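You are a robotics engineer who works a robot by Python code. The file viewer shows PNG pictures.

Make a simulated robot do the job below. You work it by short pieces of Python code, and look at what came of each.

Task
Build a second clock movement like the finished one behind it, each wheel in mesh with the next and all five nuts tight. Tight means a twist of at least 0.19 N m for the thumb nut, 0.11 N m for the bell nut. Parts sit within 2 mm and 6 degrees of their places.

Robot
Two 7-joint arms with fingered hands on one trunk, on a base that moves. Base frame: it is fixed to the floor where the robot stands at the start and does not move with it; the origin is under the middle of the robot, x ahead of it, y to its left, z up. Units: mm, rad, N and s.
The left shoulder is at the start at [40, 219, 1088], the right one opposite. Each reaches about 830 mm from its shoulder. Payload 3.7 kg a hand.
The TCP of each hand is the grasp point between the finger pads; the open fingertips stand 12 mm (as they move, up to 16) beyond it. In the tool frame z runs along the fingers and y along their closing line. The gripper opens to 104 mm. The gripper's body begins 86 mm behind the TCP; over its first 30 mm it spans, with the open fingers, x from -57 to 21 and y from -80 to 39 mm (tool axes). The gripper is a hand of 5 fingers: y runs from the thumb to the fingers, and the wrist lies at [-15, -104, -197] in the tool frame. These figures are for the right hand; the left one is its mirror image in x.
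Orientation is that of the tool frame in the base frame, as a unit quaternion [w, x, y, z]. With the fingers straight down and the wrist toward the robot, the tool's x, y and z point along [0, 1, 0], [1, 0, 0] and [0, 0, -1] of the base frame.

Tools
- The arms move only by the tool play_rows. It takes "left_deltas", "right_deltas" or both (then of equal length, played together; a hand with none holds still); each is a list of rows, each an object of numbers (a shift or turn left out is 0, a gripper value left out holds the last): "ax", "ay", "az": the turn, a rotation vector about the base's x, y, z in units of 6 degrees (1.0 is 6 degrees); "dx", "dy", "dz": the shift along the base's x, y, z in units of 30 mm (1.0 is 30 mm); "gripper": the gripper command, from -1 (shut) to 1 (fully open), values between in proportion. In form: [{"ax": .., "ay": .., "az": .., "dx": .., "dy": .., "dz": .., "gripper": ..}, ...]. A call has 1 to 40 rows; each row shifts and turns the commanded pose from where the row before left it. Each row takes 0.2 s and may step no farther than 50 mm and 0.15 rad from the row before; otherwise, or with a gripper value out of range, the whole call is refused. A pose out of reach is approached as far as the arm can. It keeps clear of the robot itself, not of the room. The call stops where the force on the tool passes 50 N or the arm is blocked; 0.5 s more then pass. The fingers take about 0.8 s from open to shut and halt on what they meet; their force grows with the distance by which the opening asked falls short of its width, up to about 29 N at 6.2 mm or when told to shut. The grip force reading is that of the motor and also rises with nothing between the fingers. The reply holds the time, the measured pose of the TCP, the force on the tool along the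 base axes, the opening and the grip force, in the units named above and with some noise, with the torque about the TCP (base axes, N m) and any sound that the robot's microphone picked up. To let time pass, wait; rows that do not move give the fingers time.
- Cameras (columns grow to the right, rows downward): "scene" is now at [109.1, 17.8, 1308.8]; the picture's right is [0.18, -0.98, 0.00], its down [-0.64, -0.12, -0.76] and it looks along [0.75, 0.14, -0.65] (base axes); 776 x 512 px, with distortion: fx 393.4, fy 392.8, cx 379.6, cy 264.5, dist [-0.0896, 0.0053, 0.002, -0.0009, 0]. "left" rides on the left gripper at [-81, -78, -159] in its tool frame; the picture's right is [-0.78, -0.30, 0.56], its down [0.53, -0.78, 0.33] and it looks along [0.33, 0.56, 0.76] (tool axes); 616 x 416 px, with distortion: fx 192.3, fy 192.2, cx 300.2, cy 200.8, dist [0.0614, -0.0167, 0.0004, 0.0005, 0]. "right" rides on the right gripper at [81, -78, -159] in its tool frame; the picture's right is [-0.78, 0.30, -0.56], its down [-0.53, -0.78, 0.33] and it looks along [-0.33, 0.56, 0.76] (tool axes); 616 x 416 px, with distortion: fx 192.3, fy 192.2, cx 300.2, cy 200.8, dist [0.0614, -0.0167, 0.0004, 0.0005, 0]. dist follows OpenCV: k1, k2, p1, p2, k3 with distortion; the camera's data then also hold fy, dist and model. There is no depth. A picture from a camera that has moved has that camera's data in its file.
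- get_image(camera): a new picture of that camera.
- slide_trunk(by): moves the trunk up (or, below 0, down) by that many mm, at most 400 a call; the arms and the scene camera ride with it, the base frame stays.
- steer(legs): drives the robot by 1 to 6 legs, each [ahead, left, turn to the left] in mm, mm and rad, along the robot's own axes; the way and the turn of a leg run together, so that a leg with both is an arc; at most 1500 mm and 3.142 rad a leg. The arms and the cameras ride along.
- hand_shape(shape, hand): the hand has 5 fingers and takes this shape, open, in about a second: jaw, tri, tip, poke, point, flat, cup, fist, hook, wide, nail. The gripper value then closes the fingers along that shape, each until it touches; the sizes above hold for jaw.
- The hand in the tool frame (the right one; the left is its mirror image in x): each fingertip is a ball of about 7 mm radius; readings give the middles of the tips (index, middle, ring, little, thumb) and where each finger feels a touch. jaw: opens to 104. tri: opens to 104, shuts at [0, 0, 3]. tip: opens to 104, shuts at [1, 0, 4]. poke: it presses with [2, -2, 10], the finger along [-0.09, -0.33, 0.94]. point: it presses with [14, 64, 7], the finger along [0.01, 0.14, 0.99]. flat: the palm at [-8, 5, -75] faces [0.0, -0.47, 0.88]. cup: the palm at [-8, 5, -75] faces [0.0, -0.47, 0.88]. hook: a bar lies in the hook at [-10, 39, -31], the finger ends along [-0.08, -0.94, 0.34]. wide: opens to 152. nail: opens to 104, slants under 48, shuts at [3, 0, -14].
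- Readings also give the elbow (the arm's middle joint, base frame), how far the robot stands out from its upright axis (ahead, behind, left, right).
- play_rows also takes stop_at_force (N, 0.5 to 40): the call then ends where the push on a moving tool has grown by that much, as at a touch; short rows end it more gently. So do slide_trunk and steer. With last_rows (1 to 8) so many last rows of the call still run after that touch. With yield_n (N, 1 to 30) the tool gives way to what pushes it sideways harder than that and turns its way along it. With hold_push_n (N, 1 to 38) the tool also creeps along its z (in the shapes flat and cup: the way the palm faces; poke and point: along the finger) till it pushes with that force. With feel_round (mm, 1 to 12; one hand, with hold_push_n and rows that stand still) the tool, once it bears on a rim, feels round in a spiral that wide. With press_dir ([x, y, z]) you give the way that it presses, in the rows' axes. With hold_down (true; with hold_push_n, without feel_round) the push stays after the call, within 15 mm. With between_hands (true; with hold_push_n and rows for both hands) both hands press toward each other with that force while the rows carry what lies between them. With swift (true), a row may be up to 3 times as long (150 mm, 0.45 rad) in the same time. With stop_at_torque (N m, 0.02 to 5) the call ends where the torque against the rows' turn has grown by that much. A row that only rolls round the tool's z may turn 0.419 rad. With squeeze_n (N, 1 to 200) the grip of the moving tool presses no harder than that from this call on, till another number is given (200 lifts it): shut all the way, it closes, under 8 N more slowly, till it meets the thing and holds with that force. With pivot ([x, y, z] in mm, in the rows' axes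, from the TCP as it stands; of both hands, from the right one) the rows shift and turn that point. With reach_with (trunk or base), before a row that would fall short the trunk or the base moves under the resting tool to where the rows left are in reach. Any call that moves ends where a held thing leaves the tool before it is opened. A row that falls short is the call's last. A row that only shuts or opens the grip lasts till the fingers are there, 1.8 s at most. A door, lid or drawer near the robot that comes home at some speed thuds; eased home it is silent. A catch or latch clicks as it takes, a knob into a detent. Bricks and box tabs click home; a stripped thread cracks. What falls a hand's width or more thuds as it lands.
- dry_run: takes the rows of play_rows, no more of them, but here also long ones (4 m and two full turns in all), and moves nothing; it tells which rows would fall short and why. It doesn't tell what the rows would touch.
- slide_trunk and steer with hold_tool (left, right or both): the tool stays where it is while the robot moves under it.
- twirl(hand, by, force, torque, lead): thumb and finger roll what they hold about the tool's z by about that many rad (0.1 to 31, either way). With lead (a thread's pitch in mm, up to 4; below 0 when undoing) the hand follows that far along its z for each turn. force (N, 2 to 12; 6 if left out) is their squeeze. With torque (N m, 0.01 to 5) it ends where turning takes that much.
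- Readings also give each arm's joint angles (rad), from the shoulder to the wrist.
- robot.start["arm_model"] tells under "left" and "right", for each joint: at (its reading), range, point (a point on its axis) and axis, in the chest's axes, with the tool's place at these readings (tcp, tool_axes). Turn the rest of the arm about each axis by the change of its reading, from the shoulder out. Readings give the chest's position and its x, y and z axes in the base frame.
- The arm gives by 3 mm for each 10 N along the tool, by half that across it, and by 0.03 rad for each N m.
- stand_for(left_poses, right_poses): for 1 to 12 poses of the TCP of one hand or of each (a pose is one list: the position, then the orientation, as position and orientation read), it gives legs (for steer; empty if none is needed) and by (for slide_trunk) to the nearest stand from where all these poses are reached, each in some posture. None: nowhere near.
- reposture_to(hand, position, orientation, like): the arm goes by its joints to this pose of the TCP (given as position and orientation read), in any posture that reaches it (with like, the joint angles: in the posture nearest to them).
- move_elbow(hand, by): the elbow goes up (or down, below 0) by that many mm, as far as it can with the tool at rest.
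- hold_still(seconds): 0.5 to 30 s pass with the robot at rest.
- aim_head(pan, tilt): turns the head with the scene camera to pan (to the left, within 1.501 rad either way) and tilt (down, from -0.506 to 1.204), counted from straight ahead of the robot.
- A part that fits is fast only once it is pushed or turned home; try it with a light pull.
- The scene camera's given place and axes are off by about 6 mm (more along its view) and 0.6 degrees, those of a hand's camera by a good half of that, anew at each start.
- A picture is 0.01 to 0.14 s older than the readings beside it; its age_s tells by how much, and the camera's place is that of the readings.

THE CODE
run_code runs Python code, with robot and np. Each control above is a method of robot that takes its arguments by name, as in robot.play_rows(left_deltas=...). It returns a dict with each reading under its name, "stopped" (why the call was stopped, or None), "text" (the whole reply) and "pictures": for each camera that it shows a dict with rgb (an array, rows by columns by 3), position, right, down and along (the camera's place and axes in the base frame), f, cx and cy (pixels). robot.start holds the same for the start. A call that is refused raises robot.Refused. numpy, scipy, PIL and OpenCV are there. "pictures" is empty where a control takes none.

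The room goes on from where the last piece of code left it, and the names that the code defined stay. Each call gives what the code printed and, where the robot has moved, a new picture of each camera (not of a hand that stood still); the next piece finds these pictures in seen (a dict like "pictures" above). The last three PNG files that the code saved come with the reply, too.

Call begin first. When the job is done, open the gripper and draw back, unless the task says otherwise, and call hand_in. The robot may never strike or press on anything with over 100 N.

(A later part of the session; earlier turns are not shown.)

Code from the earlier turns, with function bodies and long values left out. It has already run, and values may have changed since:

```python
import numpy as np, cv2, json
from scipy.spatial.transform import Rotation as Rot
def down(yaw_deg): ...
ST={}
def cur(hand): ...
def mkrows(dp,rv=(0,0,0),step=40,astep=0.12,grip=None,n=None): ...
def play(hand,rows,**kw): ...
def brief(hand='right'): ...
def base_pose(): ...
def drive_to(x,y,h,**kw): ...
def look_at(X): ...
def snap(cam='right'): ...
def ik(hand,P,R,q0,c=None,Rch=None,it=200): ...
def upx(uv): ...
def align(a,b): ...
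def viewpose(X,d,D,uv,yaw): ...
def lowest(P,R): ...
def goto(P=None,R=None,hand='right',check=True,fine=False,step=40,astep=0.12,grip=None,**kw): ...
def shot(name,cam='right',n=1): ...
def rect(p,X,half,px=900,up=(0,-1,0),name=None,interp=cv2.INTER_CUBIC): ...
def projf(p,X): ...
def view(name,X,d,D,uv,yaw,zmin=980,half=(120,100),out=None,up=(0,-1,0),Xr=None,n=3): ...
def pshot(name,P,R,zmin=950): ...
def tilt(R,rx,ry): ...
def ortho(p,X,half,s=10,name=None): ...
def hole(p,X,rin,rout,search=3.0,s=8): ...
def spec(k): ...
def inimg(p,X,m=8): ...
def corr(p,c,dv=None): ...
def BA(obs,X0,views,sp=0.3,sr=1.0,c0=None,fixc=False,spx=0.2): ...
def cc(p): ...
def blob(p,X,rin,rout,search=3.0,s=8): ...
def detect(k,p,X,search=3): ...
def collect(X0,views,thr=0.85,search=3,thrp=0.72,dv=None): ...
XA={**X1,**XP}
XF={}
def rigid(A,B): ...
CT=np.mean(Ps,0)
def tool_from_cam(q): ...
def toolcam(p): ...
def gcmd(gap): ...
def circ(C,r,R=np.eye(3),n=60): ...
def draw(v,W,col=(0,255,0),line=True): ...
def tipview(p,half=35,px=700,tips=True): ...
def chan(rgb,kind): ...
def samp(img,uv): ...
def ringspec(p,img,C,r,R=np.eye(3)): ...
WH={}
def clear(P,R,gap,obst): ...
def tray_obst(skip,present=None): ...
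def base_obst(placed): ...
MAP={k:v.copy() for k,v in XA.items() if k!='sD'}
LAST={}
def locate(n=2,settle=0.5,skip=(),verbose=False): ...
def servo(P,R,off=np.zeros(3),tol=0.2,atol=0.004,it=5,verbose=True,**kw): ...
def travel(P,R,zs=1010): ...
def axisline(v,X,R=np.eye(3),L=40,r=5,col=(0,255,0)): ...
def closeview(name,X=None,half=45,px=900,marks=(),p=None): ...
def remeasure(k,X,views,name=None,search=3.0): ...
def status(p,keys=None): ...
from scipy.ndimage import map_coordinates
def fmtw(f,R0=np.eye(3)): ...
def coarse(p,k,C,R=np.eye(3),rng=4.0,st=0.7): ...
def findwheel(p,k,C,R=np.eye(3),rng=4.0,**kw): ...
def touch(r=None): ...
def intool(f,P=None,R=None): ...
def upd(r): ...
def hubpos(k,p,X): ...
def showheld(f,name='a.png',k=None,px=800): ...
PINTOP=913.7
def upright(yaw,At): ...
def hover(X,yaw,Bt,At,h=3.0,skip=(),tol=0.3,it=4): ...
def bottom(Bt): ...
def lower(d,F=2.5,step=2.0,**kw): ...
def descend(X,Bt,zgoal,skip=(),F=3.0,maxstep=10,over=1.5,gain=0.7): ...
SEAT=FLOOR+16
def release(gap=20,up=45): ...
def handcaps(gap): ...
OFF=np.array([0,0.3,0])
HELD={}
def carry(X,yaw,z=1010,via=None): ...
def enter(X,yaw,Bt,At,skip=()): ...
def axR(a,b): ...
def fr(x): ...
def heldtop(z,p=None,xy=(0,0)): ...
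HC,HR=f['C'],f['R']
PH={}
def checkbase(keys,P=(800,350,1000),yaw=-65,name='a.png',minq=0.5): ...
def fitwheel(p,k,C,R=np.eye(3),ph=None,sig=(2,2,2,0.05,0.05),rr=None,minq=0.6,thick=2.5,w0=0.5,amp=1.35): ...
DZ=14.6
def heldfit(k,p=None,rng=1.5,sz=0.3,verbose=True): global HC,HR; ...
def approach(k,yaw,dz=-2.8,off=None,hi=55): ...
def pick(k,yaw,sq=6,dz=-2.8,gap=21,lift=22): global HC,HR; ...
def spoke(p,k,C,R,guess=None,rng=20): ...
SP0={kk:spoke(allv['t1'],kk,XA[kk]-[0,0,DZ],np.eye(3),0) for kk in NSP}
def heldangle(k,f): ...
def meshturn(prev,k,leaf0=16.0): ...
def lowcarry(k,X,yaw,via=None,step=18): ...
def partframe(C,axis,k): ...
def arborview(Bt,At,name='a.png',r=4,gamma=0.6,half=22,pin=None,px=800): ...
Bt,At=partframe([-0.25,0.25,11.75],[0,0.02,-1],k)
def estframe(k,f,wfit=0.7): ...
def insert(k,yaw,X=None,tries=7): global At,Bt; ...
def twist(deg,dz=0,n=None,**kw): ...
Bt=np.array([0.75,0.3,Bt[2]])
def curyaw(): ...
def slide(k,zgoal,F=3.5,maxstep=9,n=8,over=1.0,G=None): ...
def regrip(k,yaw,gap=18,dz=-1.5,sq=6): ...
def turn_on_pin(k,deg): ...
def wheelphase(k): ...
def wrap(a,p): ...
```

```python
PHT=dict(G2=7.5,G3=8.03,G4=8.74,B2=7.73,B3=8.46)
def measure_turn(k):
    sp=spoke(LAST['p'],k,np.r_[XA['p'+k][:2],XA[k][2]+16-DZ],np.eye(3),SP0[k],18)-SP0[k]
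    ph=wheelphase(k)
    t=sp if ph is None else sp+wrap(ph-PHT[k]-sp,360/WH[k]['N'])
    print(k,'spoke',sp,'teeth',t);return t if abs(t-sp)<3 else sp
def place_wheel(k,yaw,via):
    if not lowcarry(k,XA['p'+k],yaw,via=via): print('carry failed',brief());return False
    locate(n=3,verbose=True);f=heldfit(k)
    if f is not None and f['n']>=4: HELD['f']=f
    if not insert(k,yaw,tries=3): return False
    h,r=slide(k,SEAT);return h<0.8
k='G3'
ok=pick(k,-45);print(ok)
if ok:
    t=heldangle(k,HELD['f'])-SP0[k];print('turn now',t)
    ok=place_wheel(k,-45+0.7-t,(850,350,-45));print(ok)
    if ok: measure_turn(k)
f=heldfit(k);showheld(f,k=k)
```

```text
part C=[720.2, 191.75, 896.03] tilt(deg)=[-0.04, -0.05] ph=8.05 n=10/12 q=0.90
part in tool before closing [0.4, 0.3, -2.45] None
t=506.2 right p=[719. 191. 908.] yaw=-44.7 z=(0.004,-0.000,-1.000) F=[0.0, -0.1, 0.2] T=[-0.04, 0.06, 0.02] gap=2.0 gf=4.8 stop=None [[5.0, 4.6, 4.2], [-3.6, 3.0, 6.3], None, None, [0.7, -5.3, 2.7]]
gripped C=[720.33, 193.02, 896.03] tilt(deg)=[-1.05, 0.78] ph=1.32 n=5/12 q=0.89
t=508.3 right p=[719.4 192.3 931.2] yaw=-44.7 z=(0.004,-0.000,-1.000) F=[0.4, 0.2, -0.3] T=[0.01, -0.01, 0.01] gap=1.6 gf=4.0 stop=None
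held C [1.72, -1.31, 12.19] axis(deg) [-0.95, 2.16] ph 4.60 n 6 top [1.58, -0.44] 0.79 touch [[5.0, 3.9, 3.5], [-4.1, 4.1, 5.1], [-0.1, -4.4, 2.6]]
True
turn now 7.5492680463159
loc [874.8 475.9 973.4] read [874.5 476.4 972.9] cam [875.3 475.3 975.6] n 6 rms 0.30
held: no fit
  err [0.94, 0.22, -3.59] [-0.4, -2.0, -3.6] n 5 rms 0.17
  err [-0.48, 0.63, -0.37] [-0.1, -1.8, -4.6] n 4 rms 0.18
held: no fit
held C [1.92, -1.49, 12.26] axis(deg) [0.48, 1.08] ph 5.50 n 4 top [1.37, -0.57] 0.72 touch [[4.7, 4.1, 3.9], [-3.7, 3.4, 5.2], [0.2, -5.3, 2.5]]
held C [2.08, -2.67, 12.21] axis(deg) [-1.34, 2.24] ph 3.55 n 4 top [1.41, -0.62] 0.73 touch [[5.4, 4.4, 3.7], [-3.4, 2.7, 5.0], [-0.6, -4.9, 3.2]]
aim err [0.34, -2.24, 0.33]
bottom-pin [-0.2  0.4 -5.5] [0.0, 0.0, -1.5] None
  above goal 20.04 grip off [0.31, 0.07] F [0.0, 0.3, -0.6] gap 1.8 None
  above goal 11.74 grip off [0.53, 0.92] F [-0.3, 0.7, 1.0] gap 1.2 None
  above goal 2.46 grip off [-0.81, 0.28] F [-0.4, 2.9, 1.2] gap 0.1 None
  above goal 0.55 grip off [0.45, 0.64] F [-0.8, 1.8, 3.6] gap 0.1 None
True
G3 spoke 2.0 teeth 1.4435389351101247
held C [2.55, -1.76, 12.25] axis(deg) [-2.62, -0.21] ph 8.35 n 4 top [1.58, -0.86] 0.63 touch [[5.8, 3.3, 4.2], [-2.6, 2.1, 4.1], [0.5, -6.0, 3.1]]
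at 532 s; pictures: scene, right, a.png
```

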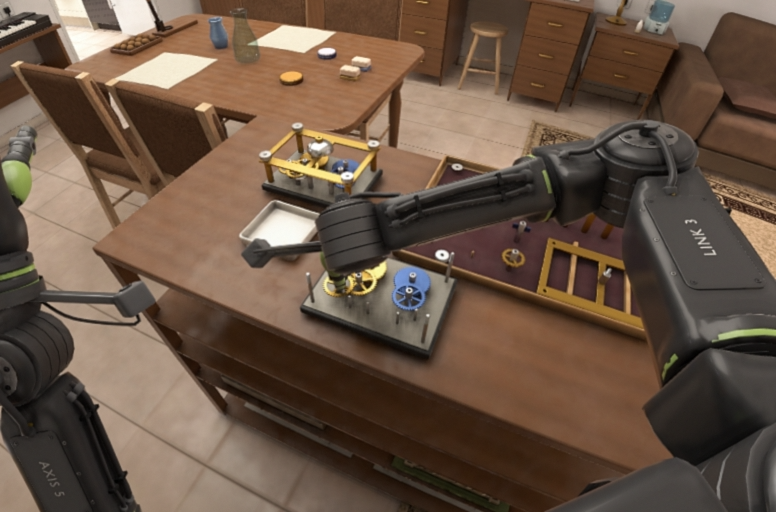

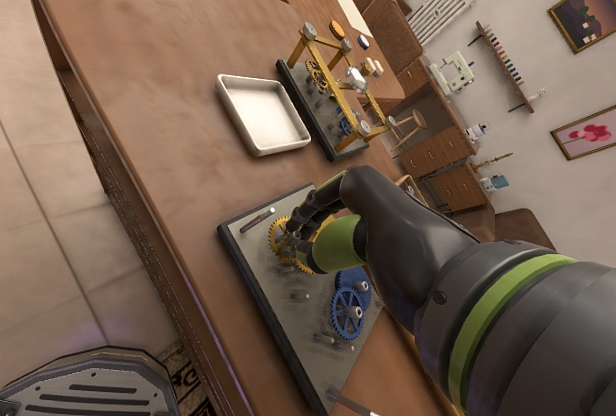

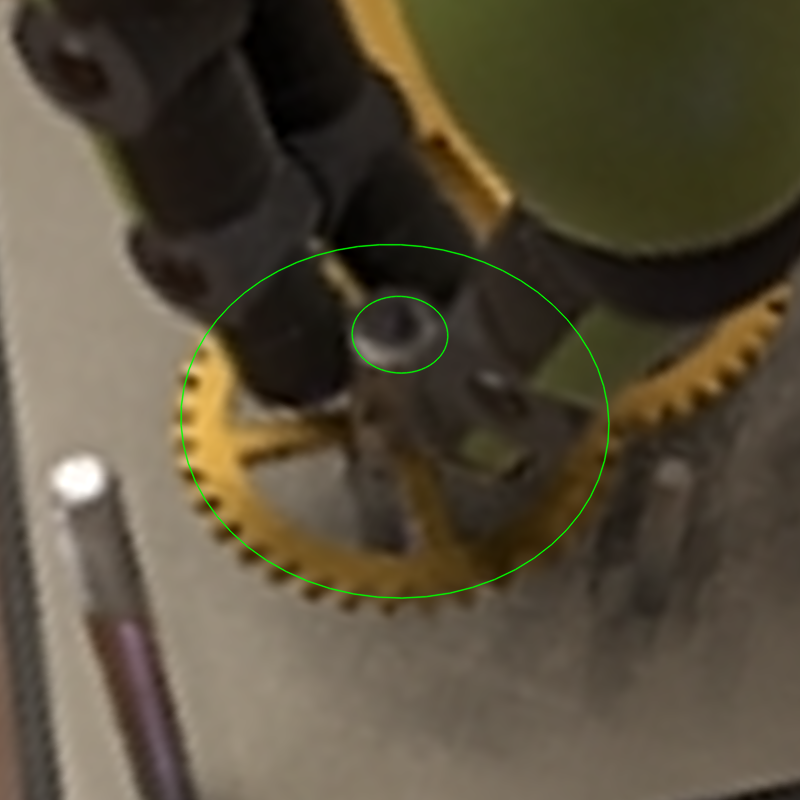

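```python
print(release(gap=16))
MAP['a_G3']=np.r_[XA['pG3'][:2],XA['G3'][2]+16]
for kk in('f_NB','f_N3','f_B2','f_B3'): MAP[kk]=XF[kk].copy()
checkbase(['G2','B2','G3'],P=(810,370,1000),yaw=-60);measure_turn('G3');print(LAST['ob'])
placed=['G1','B1','G2','B2','G3']
for kk,pl in(('B3',placed),('FLY',placed+['B3']),('G4',placed+['B3','FLY']),('ANC',placed+['B3','FLY','G4'])):
    line=[]
    for yaw in list(range(-130,-39,10))+[10,20,30,40]:
        P=np.r_[XA['p'+kk][:2],XA[kk][2]+16-2.8];b=clear(P,down(yaw),16,base_obst(pl));q,e=ik('right',P,down(yaw),ST['right_joint angles'],it=60)
        line.append(f"{yaw}:{b[0]:.0f}{b[1]}{'' if e<2e-3 else '!'}({q[3]:.1f},{q[5]:.1f},{q[6]:.1f})")
    print(kk,' '.join(line))
```

```text
True
loc [810.5 370.  999.8] read [ 809.8  370.1 1000.2] cam [ 810.3  369.  1000.5] n 10 rms 0.28
G2 rim [-0.23, 0.43, -0.05] tilt [-1.0, -1.8] ph 0.82 n 9 | top [-0.02, 0.08] 0.87
B2 rim [-0.6, 0.37, -0.08] tilt [-0.0, -0.7] ph 5.10 n 10 | top [-0.46, 0.08] 0.94
G3 rim [-0.07, 0.44, -0.16] tilt [0.3, 0.9] ph 7.87 n 11 | top [0.03, 0.32] 0.97
G3 spoke 0.0 teeth -0.1273039632488535
['pG4', 'pANC', 'pB3', 'pFLY', 'sA', 'sB', 'a_G2', 'a_B2', 'a_G3', 'f_N3']
B3 -130:2sD(2.0,-2.0,2.9) -120:5sD(2.0,-2.0,2.8) -110:8B2(2.1,-2.0,2.6) -100:5B2(2.2,-2.0,2.5) -90:3B2(2.2,-1.9,2.3) -80:1B2(2.3,-1.8,2.2) -70:0B2(2.3,-1.7,2.0) -60:-0sD(2.4,-1.5,1.8) -50:-4sD(2.4,-1.4,1.6) -40:-4sD(2.4,-1.2,1.4) 10:5B2(2.1,-0.7,0.0) 20:8B2(2.1,-0.7,-0.3) 30:11B2(2.0,-0.8,-0.6) 40:14B2(1.9,-0.9,-0.8)
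FLY -130:-0B3(1.9,-2.0,3.0) -120:-2B3(2.0,-2.0,2.8) -110:-2B3(2.1,-2.0,2.7) -100:-1B3(2.1,-2.0,2.5) -90:1B3(2.2,-1.9,2.3) -80:4B3(2.3,-1.8,2.2) -70:7B3(2.3,-1.7,2.0) -60:10B3(2.3,-1.6,1.9) -50:12B2(2.4,-1.5,1.7) -40:14B2(2.4,-1.3,1.5) 10:4B3(2.2,-0.7,0.2) 20:1B3(2.1,-0.7,-0.2) 30:-1B3(2.0,-0.8,-0.5) 40:-1B3(1.9,-0.9,-0.7)
G4 -130:12G2(1.6,-2.0,2.8) -120:11G2(1.7,-2.0,2.7) -110:10G2(1.8,-2.0,2.6) -100:10G3(1.8,-2.0,2.4) -90:7G3(1.9,-1.9,2.3) -80:4G3(2.0,-1.8,2.1) -70:1G3(2.0,-1.7,2.0) -60:-1G3(2.1,-1.6,1.9) -50:-1G3(2.1,-1.5,1.7) -40:-0G3(2.1,-1.3,1.5) 10:-0G3(2.0,-0.7,0.3) 20:1G3(1.9,-0.7,-0.1) 30:4G3(1.8,-0.8,-0.4) 40:7G3(1.7,-0.9,-0.7)
ANC -130:8G4(1.7,-2.0,2.9) -120:12G4(1.8,-2.0,2.8) -110:15G4(1.9,-2.0,2.6) -100:18G4(2.0,-2.0,2.4) -90:16G4(2.0,-1.9,2.3) -80:13G4(2.1,-1.8,2.2) -70:10G4(2.1,-1.7,2.0) -60:7G4(2.2,-1.6,1.9) -50:3G4(2.2,-1.5,1.7) -40:-1G4(2.2,-1.3,1.5) 10:-2G4(2.0,-0.7,0.3) 20:-5G4(2.0,-0.7,-0.1) 30:-5G4(1.9,-0.8,-0.4) 40:-4G4(1.8,-0.8,-0.7)
at 539 s; pictures: scene, right, a.png
```

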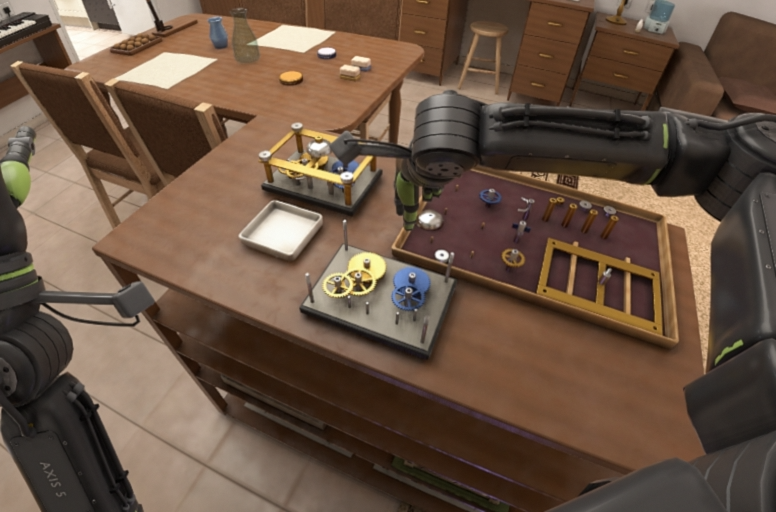

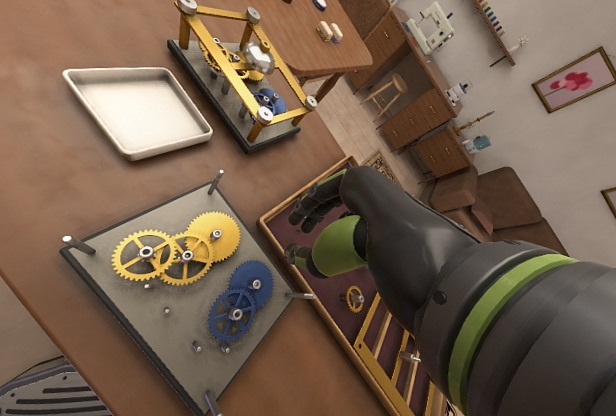

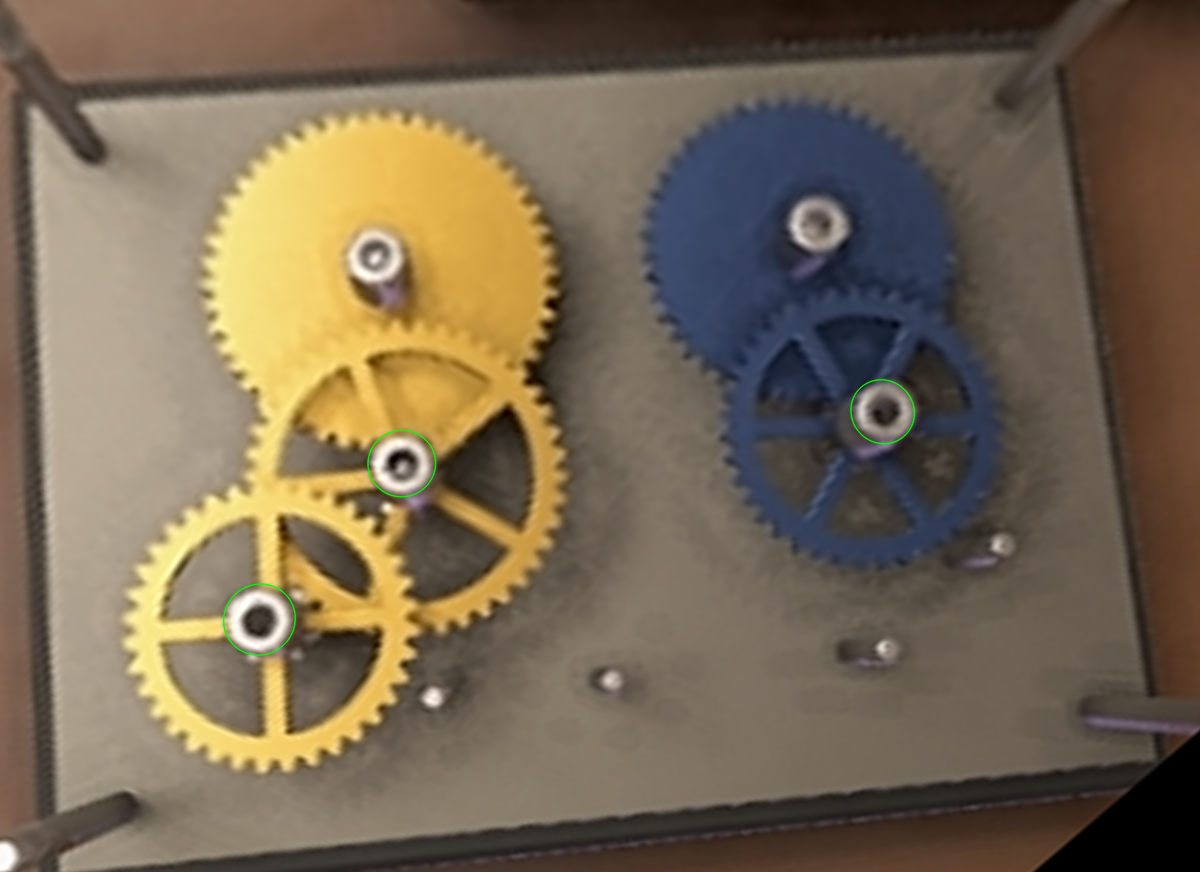

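```python
k='B3'
for yaw in (30,36,42): print(yaw,clear(np.r_[XA['pB3'][:2],XA[k][2]+13.2],down(yaw),16,base_obst(placed)))
ok=pick(k,-56);print(ok)
if ok:
    t=heldangle(k,HELD['f'])-SP0[k];print('turn now',t);yawp=-56+90+0.7-t
    ok=lowcarry(k,[785,440],yawp,via=(795,335,-15));print(ok,brief(),ST['right_joint angles'],ST['right_elbow'])
    ok=ok and goto([*XA['pB3'][:2],cur('right')[0][2]],down(yawp),step=10)
    locate(n=3,verbose=True);f=heldfit(k);print(LAST['ob'])
showheld(f,k=k)
```

```text
30 (np.float64(11.300392352950734), 'B2')
36 (np.float64(13.094345949965128), 'B2')
42 (np.float64(14.91854503344198), 'B2')
part C=[730.92, 117.27, 895.77] tilt(deg)=[0.08, 0.02] ph=8.66 n=9/11 q=0.79
part in tool before closing [-0.14, 0.21, -2.78] None
t=549.0 right p=[731.6 117.3 906.4] yaw=-56.0 z=(-0.001,0.002,-1.000) F=[0.4, 0.0, 0.2] T=[0.02, -0.02, 0.01] gap=4.2 gf=4.4 stop=None [[3.6, 5.0, 4.1], [-5.5, 4.4, 3.6], None, None, [0.1, -4.3, 2.5]]
gripped C=[731.79, 117.3, 895.76] tilt(deg)=[0.18, -0.18] ph=1.50 n=4/11 q=0.80
t=551.0 right p=[731. 118. 930.] yaw=-56.0 z=(-0.001,0.002,-1.000) F=[-0.5, -0.1, -0.5] T=[0.01, 0.01, 0.01] gap=2.8 gf=4.2 stop=None
held C [0.67, -0.2, 11.31] axis(deg) [-2.22, -0.21] ph 3.58 n 5 top [0.66, 0.12] 0.75 touch [[3.7, 4.8, 4.3], [-4.9, 5.0, 4.2], [-0.8, -3.5, 3.0]]
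True
turn now -4.539226593692359
True t=560.6 right p=[788.2 439.3 974.1] yaw=39.3 z=(-0.003,-0.001,-1.000) F=[0.1, 0.3, -0.8] T=[0.0, 0.01, 0.01] gap=2.2 gf=3.7 stop=None [1.475, 0.976, -1.508, 1.782, 1.965, -1.066, -0.787] [410.7, 362.3, 1171.8]
loc [745.5 465.  974. ] read [744.1 463.6 973. ] cam [746.  463.5 973.7] n 4 rms 0.31
held C [0.67, -0.23, 11.36] axis(deg) [0.82, 2.36] ph 5.18 n 4 top [0.05, 0.21] 0.9 touch [[4.6, 5.0, 3.9], [-4.8, 4.9, 4.6], [-1.4, -4.6, 2.8]]
['N2', 'pB3', 'pFLY', 'sC']
at 562 s; pictures: scene, right, a.png
```

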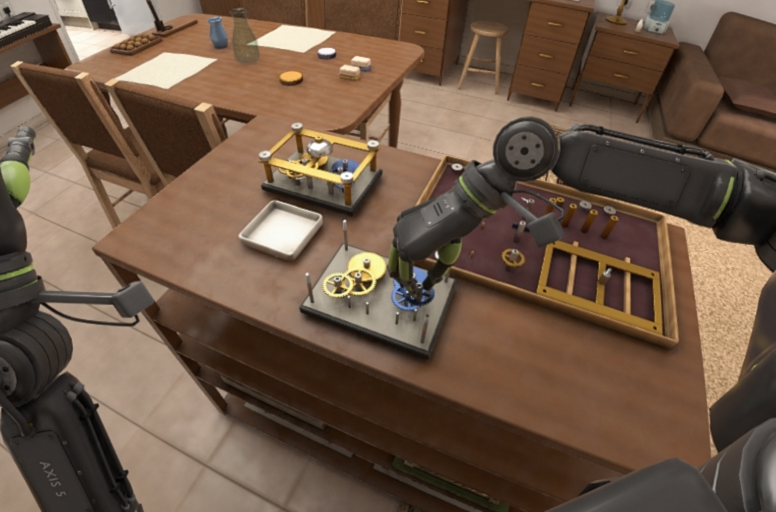

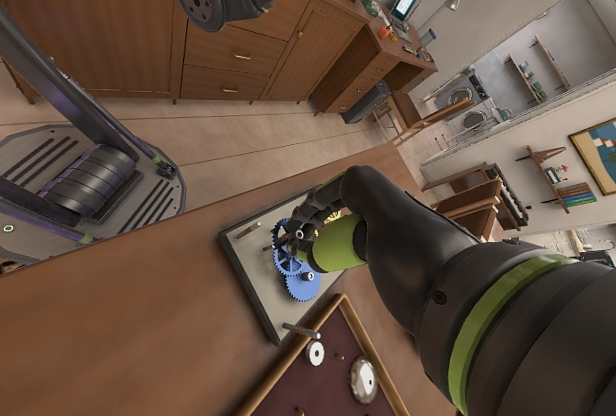

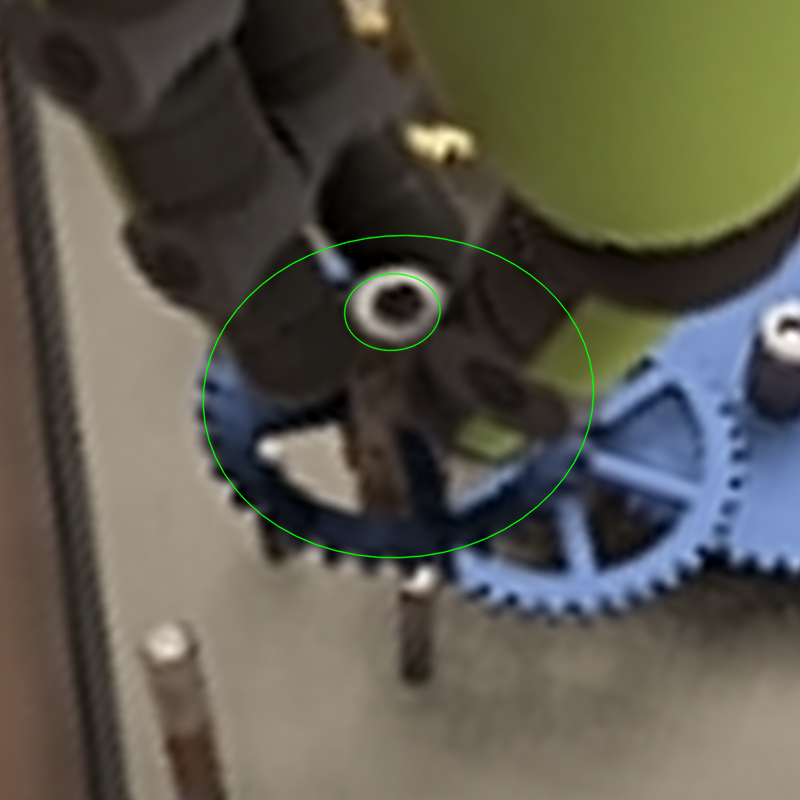

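```python
MAP['sD']=np.r_[XA['sD'][:2],955.8]
def estframe(k,f):
    ax=0.35*f['R'][:,2]+0.35*np.array([-0.005,0.008,-1])
    if f.get('top') is not None:
        d=f['top']-f['C']-np.array([-0.5,0.55,0]);ax=ax+0.3*d/np.linalg.norm(d)
    return partframe(f['C'],ax,k)
def insert(k,yaw,X=None,tries=7):
    global Bt,At
    X=np.r_[XA['p'+k][:2],PINTOP] if X is None else X
    MAP.pop('p'+k,None)
    if k in WH: Bt,At=estframe(k,HELD['f'])
    if hover(X,yaw,Bt,At,h=2.5,tol=0.5,it=1) is None: return False
    offs=[(0,0),(0,0),(1.1,0),(-.55,1),(-.55,-1),(1.3,1.3),(-1.9,0),(1.3,-1.3)]
    for t in range(tries):
        for j in range(4):
            locate(n=3)
            if k in WH:
                f=heldfit(k)
                if f is not None and f['n']>=4: HELD['f']=f;b_,At=estframe(k,f);Bt=(Bt+b_)/2
            e=X+[*offs[t],2.0]-bottom(Bt)
            if np.abs(e[:2]).max()<0.45 or j==3: break
            play('right',mkrows(e*[.75,.75,.75],step=3))
        print('aim err',e.round(2).tolist(),'Bt',Bt.round(2).tolist(),len(LAST['ob']))
        r=play('right',mkrows([.5*e[0],.5*e[1],e[2]-7.5],step=1.0),stop_at_force=2.0)
        locate();d=bottom(Bt)-X;print('bottom-pin',d,ST['right_ft_force'],r['stopped'])
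        if d[2]<-3.0: return True
        if 'left the tool' in str(r['stopped']): return False
        play('right',mkrows([0,0,3-d[2]],step=2))
    return False
HELD['f']=f
ok=insert(k,yawp,tries=2);print(ok)
if ok:
    h,r=slide(k,SEAT);measure_turn(k)
f=heldfit(k);showheld(f,k=k)
```

```text
err [-3.06, -0.05, -3.01] [1.6, 5.8, 2.0] n 3 rms 0.17
  err [0.24, -0.76, -1.44] [-0.0, 5.7, 0.9] n 3 rms 0.08
held C [0.89, -0.24, 11.33] axis(deg) [0.77, 3.59] ph 5.78 n 4 top [0.12, 0.18] 0.9 touch [[4.3, 5.2, 4.1], [-4.7, 4.4, 4.5], [-0.8, -4.5, 4.0]]
held C [1.03, -0.23, 11.33] axis(deg) [-0.16, 3.49] ph 6.17 n 4 top [0.13, 0.18] 0.9 touch [[4.1, 5.1, 4.3], [-4.4, 5.9, 3.7], [-0.7, -4.9, 2.5]]
held C [0.98, 0.03, 11.33] axis(deg) [0.15, 3.17] ph 6.90 n 4 top [0.12, 0.2] 0.9 touch [[4.1, 4.4, 4.2], [-5.2, 4.9, 4.2], [-1.6, -4.4, 2.5]]
held C [0.84, 0.29, 11.37] axis(deg) [1.43, 3.4] ph -4.09 n 4 top [0.1, 0.23] 0.9 touch [[3.9, 4.6, 4.6], [-4.9, 5.1, 3.8], [-0.9, -4.3, 2.3]]
aim err [-1.04, -0.59, 0.89] Bt [0.98, -0.35, 43.42] 3
bottom-pin [-0.1  0.5 -4.1] [1.1, -0.2, -1.1] None
True
  above goal 20.35 grip off [0.22, 0.27] F [-0.9, -0.6, -0.6] gap 2.2 None
  above goal 11.36 grip off [-0.86, -0.39] F [0.8, 0.2, -1.4] gap 2.2 None
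  above goal 2.96 grip off [-0.18, 0.43] F [-0.5, 0.6, -0.2] gap 2.3 None
  above goal 0.74 grip off [-0.8, -0.39] F [-0.2, -0.4, 0.3] gap 3.5 stopped in row 2 (right hand): the force on the tool changed by as muc
B3 spoke 3.0 teeth 3.8406703142346714
held C [1.0, -0.66, 11.34] axis(deg) [-0.03, 2.42] ph 2.94 n 5 top [-0.29, 0.61] 0.93 touch [[4.3, 4.9, 2.5], [-4.6, 5.2, 4.3], [-1.5, -4.6, 2.8]]
at 579 s; pictures: scene, right, a.png
```

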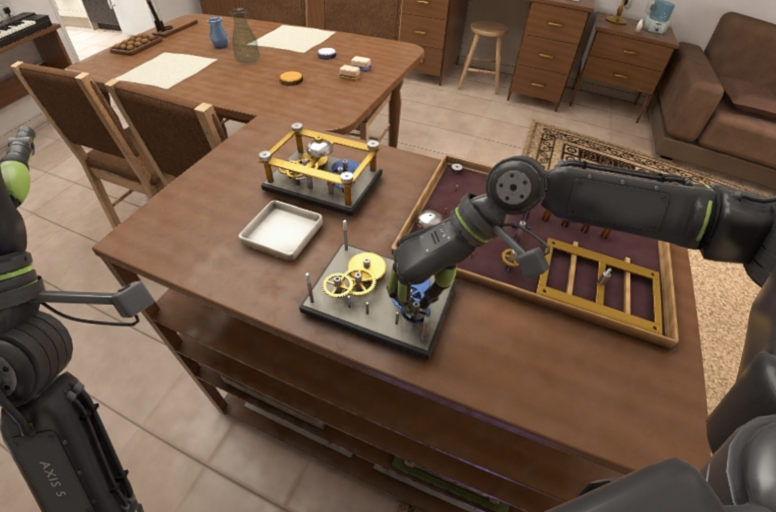

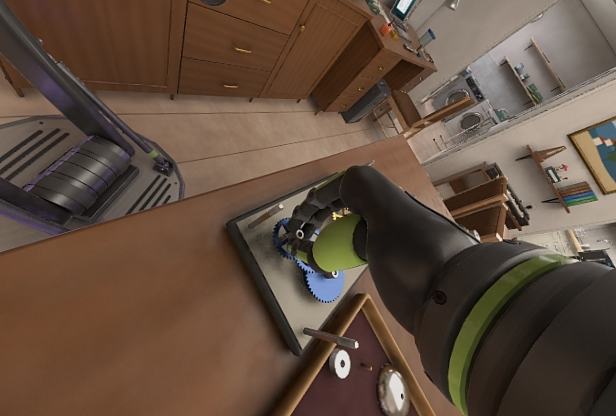

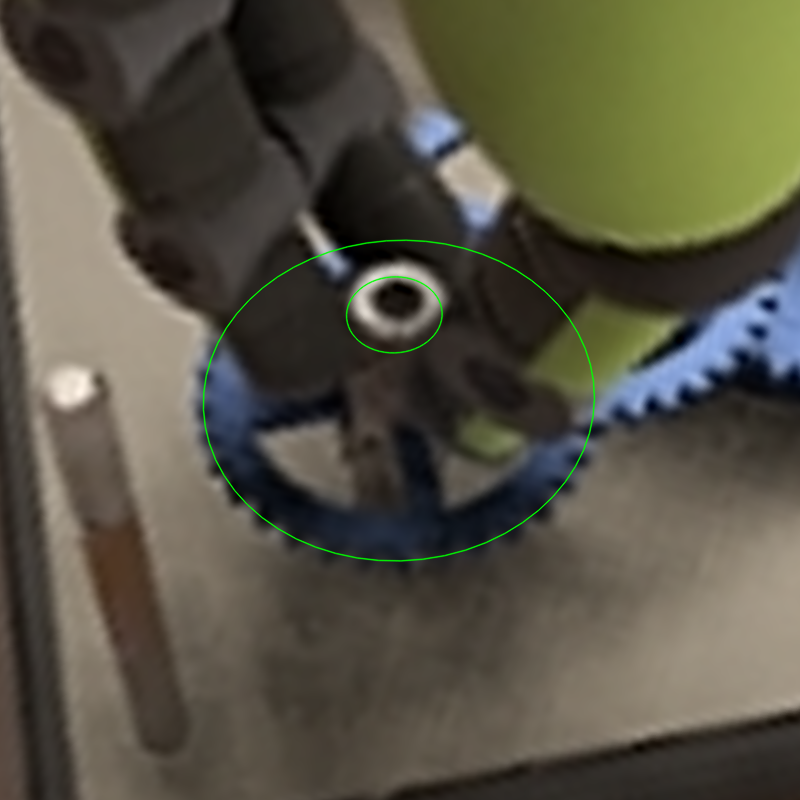

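```python
twist(-2.5);print(release(gap=16,up=55))
MAP['a_B3']=np.r_[XA['pB3'][:2],XA['B3'][2]+16];placed.append('B3')
checkbase(['G2','B2','G3','B3'],P=(790,380,1005),yaw=-55);measure_turn('B3');print(LAST['ob'],ST['right_joint angles'])
k='G4'
ok=pick(k,-91);print(ok)
if ok:
    t=heldangle(k,HELD['f'])-SP0[k];print('turn now',t);yawp=-91+0.7-t
showheld(HELD['f'],k=k,name='b.png')
```

```text
True
loc [ 791.1  378.8 1006.7] read [ 789.8  379.7 1006.9] cam [ 791.7  378.4 1007.4] n 11 rms 0.24
G2 rim [0.02, 0.25, -0.09] tilt [0.2, -0.5] ph 0.83 n 8 | top [0.03, 0.07] 0.95
B2 rim [-0.32, 0.54, -0.06] tilt [-0.1, -0.9] ph 4.94 n 6 | top [-0.1, 0.0] 0.92
G3 rim [0.12, 0.29, -0.18] tilt [1.6, 0.7] ph 7.88 n 10 | top [0.11, 0.24] 0.97
B3 rim [-0.6, 0.11, -0.07] tilt [-1.1, 0.5] ph 0.20 n 9 | top [-0.52, -0.13] 0.92
B3 spoke 0.0 teeth 2.561275920331215
['G4', 'pG4', 'pANC', 'pFLY', 'sA', 'sB', 'a_G2', 'a_B2', 'a_G3', 'f_N3', 'a_B3'] [1.616, 0.937, -1.585, 2.079, 0.97, -1.41, 1.374]
part C=[643.92, 271.1, 902.19] tilt(deg)=[0.05, 0.04] ph=9.02 n=7/10 q=0.84
part in tool before closing [0.19, -0.07, -3.24] None
t=600.9 right p=[644.  271.3 912.8] yaw=-90.9 z=(0.002,-0.002,-1.000) F=[-1.1, -0.4, -0.8] T=[0.03, -0.04, 0.0] gap=2.4 gf=4.4 stop=None [[5.2, 3.4, 4.4], [-5.0, 4.8, 4.3], None, None, [-1.3, -5.2, 2.9]]
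gripped C=[643.85, 272.04, 902.19] tilt(deg)=[-0.99, 0.49] ph=8.04 n=4/10 q=0.75
t=602.9 right p=[643.5 270.1 937.2] yaw=-90.9 z=(0.002,-0.002,-1.000) F=[0.5, -0.2, -1.0] T=[0.0, -0.01, 0.04] gap=2.8 gf=4.1 stop=None
held: no fit
True
Traceback (most recent call last):
  File "code81", line 8, in <module>
    t=heldangle(k,HELD['f'])-SP0[k];print('turn now',t);yawp=-91+0.7-t
      ~~~~~~~~~^^^^^^^^^^^^^
  File "code66", line 16, in heldangle
    Rw=LAST['R']@f['R'];base=np.degrees(np.arctan2(Rw[1,0],Rw[0,0]))
                 ~^^^^^
TypeError: 'NoneType' object is not subscriptable
at 604 s; pictures: scene, right, a.png
```

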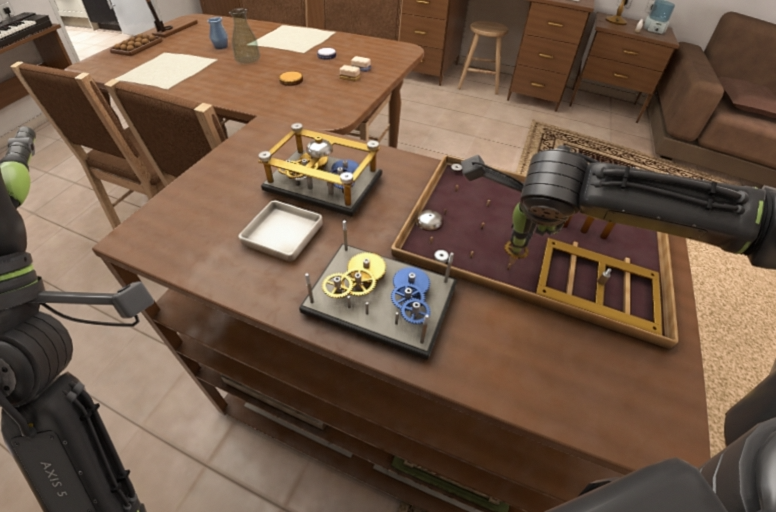

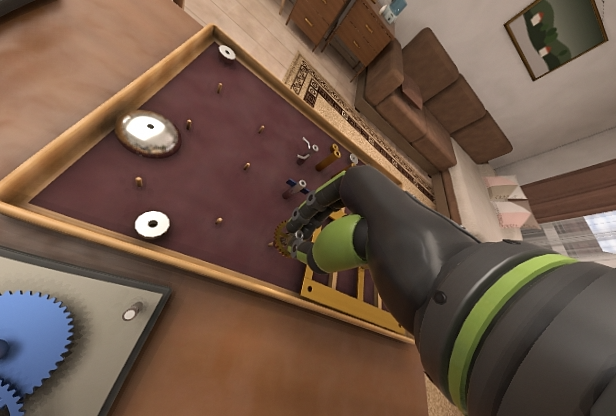

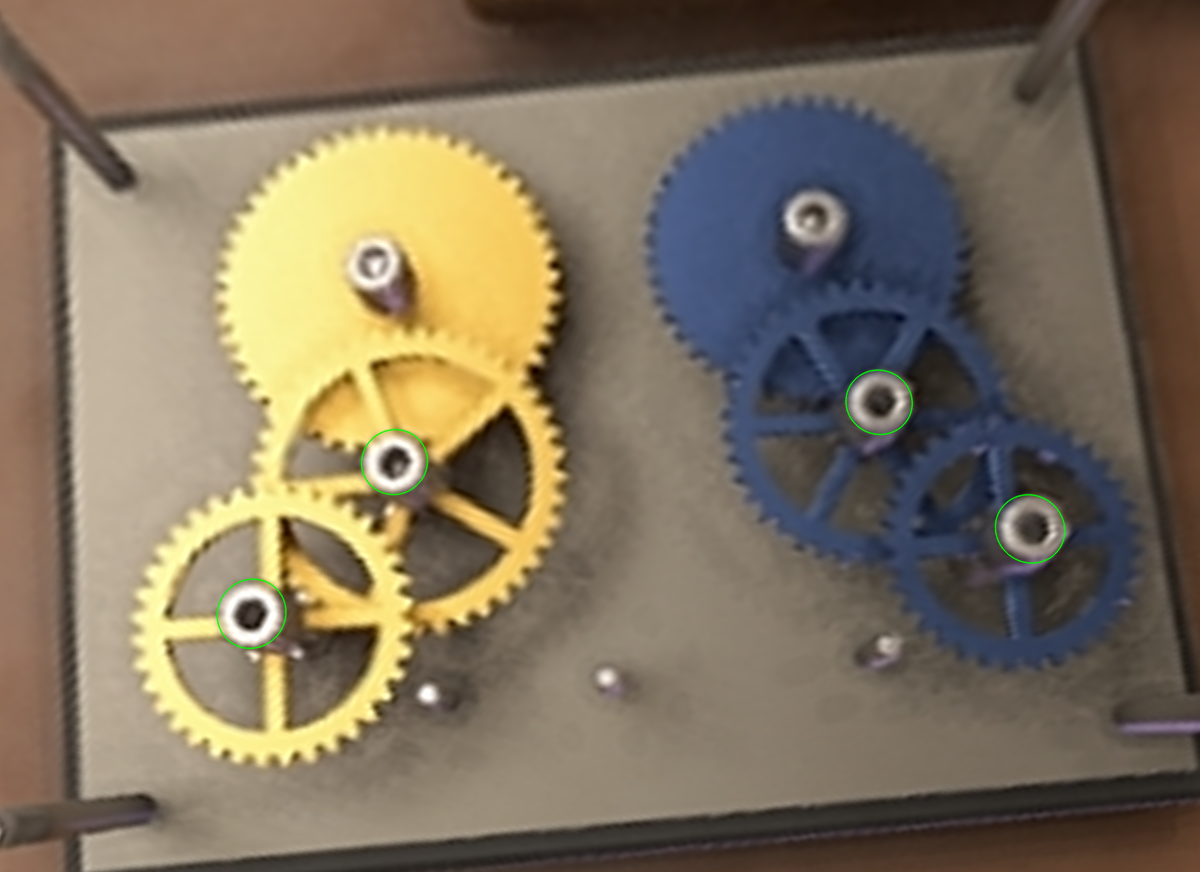

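```python
ok=lowcarry(k,[835,500],-89,via=(800,335,-88));print(ok,brief(),ST['right_joint angles'],touch())
locate(n=5,verbose=True);f=heldfit(k)
Bt,At=partframe(HC,[0,0.008,-1],k);print(Bt)
v=arborview(Bt,At,half=32,px=1000,gamma=0.8)
```

```text
True t=610.2 right p=[833.8 500.6 982.3] yaw=-89.1 z=(0.000,0.000,-1.000) F=[0.0, -0.3, -0.8] T=[-0.01, 0.0, -0.03] gap=0.8 gf=4.4 stop=None [1.829, 0.361, -1.874, 2.009, 1.26, -1.737, 2.391] [[3.7, 3.7, 4.0], [-5.8, 4.3, 4.8], None, None, [-0.3, -5.0, 2.9]]
loc [833.9 500.8 982.3] read [834.9 499.6 981.7] cam [833.8 499.9 983. ] n 5 rms 0.21
held C [-0.29, -1.48, 11.21] axis(deg) [3.01, -0.62] ph 8.45 n 4 top [0.37, -1.44] 0.66 touch [[4.1, 3.9, 4.8], [-6.2, 4.4, 3.6], [-0.3, -4.9, 3.6]]
[ 0.2 -0.5 49.6]
at 611 s; pictures: scene, right, a.png
```

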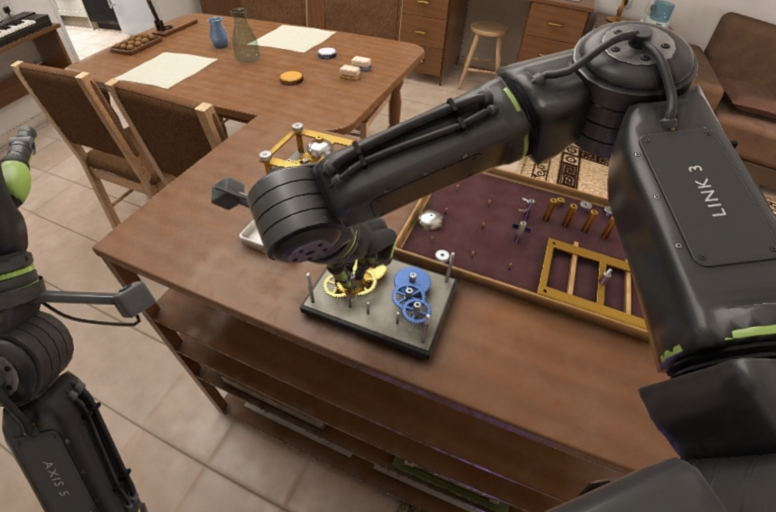

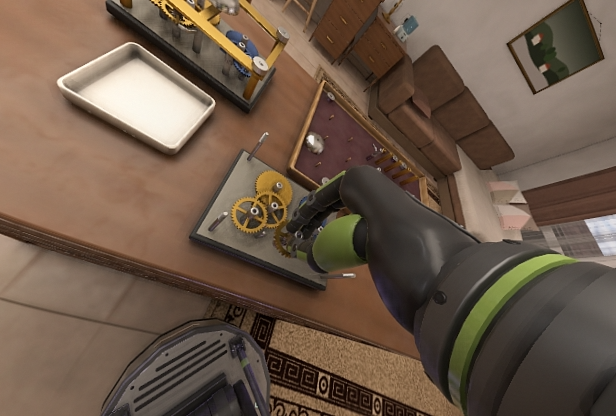

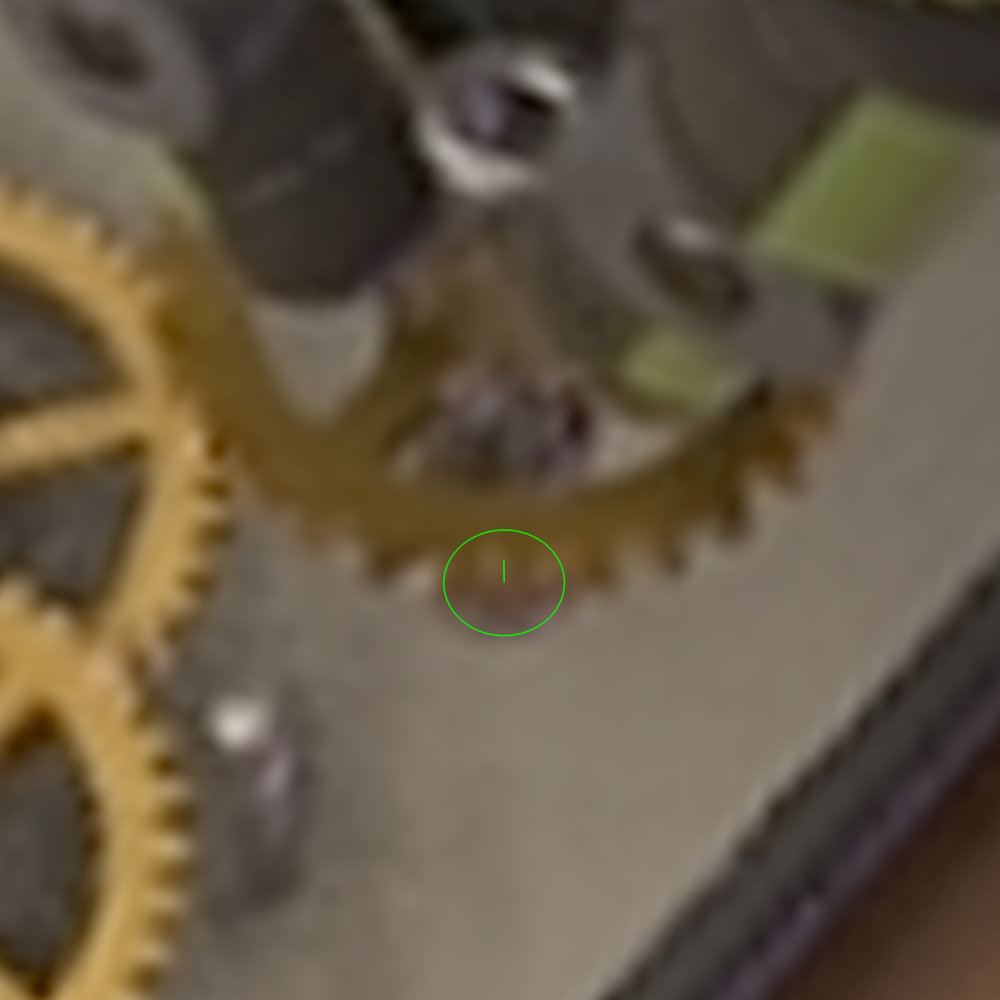

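```python
def fitend(B0,r=4.5,rng=2.5,span=65,p=None,sp=1.5):
    p=toolcam(LAST['p'] if p is None else p);img=p['rgb'].astype(np.float64)
    a0=np.arctan2(CT[1]-B0[1],CT[0]-B0[0]);a=a0+np.radians(np.linspace(-span,span,19));u=np.c_[np.cos(a),np.sin(a),0*a]
    def S(W):
        uv=projf(p,W);return np.stack([map_coordinates(img[...,i],[uv[:,1],uv[:,0]],order=1) for i in range(3)],-1)
    best=(-1,None,0)
    for dx in np.arange(-rng,rng+.01,0.15):
        for dy in np.arange(-rng,rng+.01,0.15):
            c_=B0+np.array([dx,dy,0]);d=S(c_+(r+0.6)*u)-S(c_+(r-0.6)*u)
            s_=np.sqrt(np.abs(d.mean(1))+1).mean()**2*abs(np.sign(d.mean(1)).mean())
            w=s_*np.exp(-(dx*dx+dy*dy)/(2*(sp*2)**2))
            if w>best[0]: best=(w,c_,s_)
    return best[1],best[2]
def insert2(k,yaw,X,est,tries=4,h0=2.0,depth=7.5,F=2.0):
    global Bt,At
    if hover(X,yaw,Bt,At,h=h0+0.5,tol=0.5,it=1) is None: return False
    offs=[(0,0),(0,0),(1.1,0),(-.55,1),(-.55,-1),(1.3,1.3),(-1.9,0),(1.3,-1.3)]
    for t in range(tries):
        for j in range(4):
            locate(n=3)
            if est: est()
            e=X+[*offs[t],h0]-bottom(Bt)
            if np.abs(e[:2]).max()<0.45 or j==3: break
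            play('right',mkrows(e*[.75,.75,.75],step=3))
        print('aim err',e.round(2).tolist(),'Bt',Bt.round(2).tolist(),len(LAST['ob']))
        r=play('right',mkrows([.5*e[0],.5*e[1],e[2]-depth],step=1.0),stop_at_force=F)
        locate();d=bottom(Bt)-X;print('bottom-pin',d,ST['right_ft_force'],r['stopped'],touch())
        if d[2]<-3.0: return True
        if 'left the tool' in str(r['stopped']): return False
        play('right',mkrows([0,0,h0+1-d[2]],step=2))
    return False
b,s_=fitend(Bt);print(b,s_)
Bt=(Bt+b)/2;G=np.array([0,-0.5,3.5]);At=(G-Bt)/np.linalg.norm(G-Bt);print(At)
MAP.pop('pG4',None);Xp=np.r_[XA['pG4'][:2],PINTOP]
hover(Xp,-89,Bt,At,h=3,tol=0.6,it=1);locate(n=5)
b,s_=fitend(Bt);print(b,s_,touch())
v=arborview(b,At,r=4.5,half=32,px=1000,gamma=0.8,pin=Xp)
```

```text
[ 0.4 -0.  49.6] 17.55829764904451
[-0. -0. -1.]
  err [0.27, -0.15, -4.12] [-2.2, -0.4, -3.9] n 4 rms 0.22
  err [0.16, -0.07, 0.28] [0.6, 1.0, -4.0] n 4 rms 0.21
[-0.9  1.7 49.6] 9.565685156427625 [[4.5, 4.2, 3.2], [-5.2, 4.5, 4.5], None, None, [-1.0, -4.2, 2.7]]
at 614 s; pictures: scene, right, a.png
```

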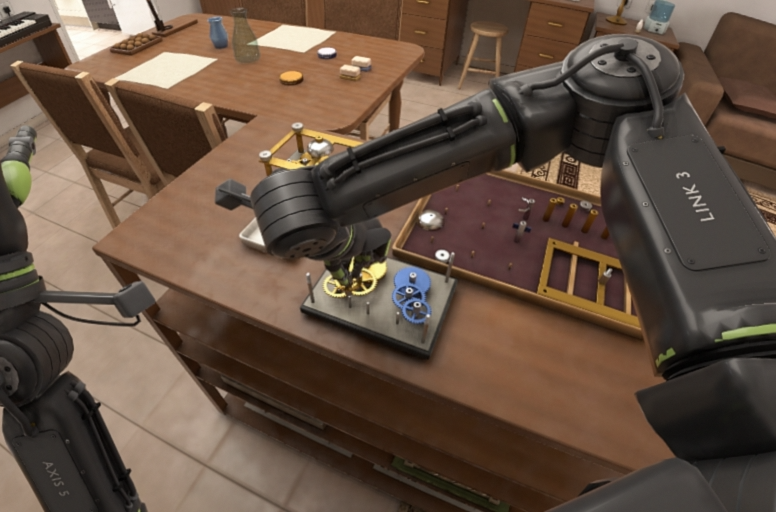

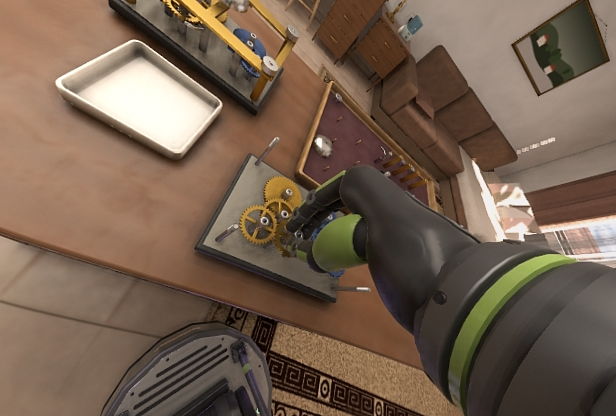

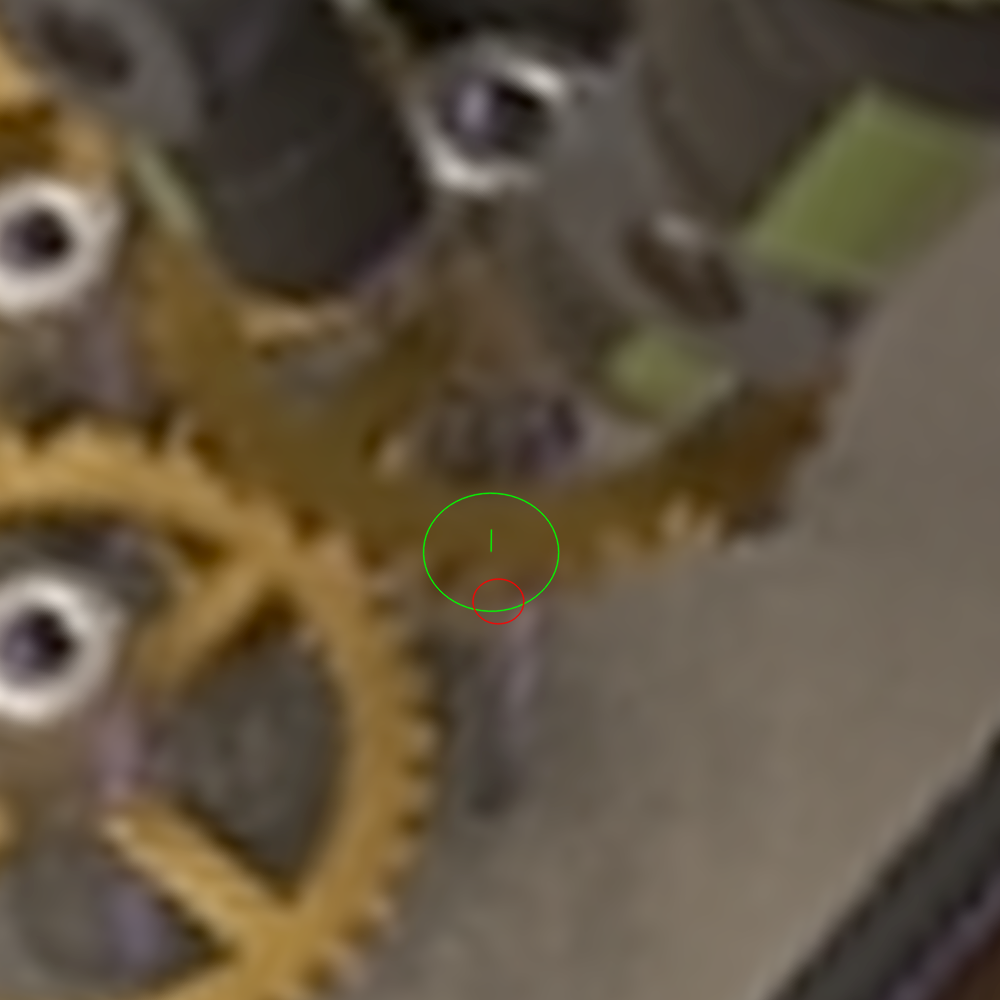

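```python
Bt=np.array([0.7,0.2,49.6])
ok=insert2(k,-89,Xp,None,tries=3);print(ok)
if ok:
    h,r=slide(k,SEAT,G=np.array([0.3,-0.2,3.5]));measure_turn(k)
showheld(None)
```

```text
err [-0.14, 0.67, -3.97] [5.2, 1.9, 3.2] n 5 rms 0.25
  err [-0.03, 0.75, -0.09] [5.1, 2.0, 3.3] n 5 rms 0.21
aim err [0.38, -0.23, -0.18] Bt [0.7, 0.2, 49.6] 5
bottom-pin [-0.5 -0.2 -6.3] [1.1, 0.1, 0.5] None [[3.3, 2.8, 3.7], [-5.2, 3.8, 4.0], None, None, [-1.1, -5.3, 3.1]]
True
held: no fit
  above goal 27.31 grip off [0.34, 0.14] F [-0.2, 0.1, 0.7] gap 1.5 stopped in row 3 (right hand): the force on the tool changed by as muc
G4 spoke 10.5 teeth 10.5
at 623 s; pictures: scene, right, a.png
```

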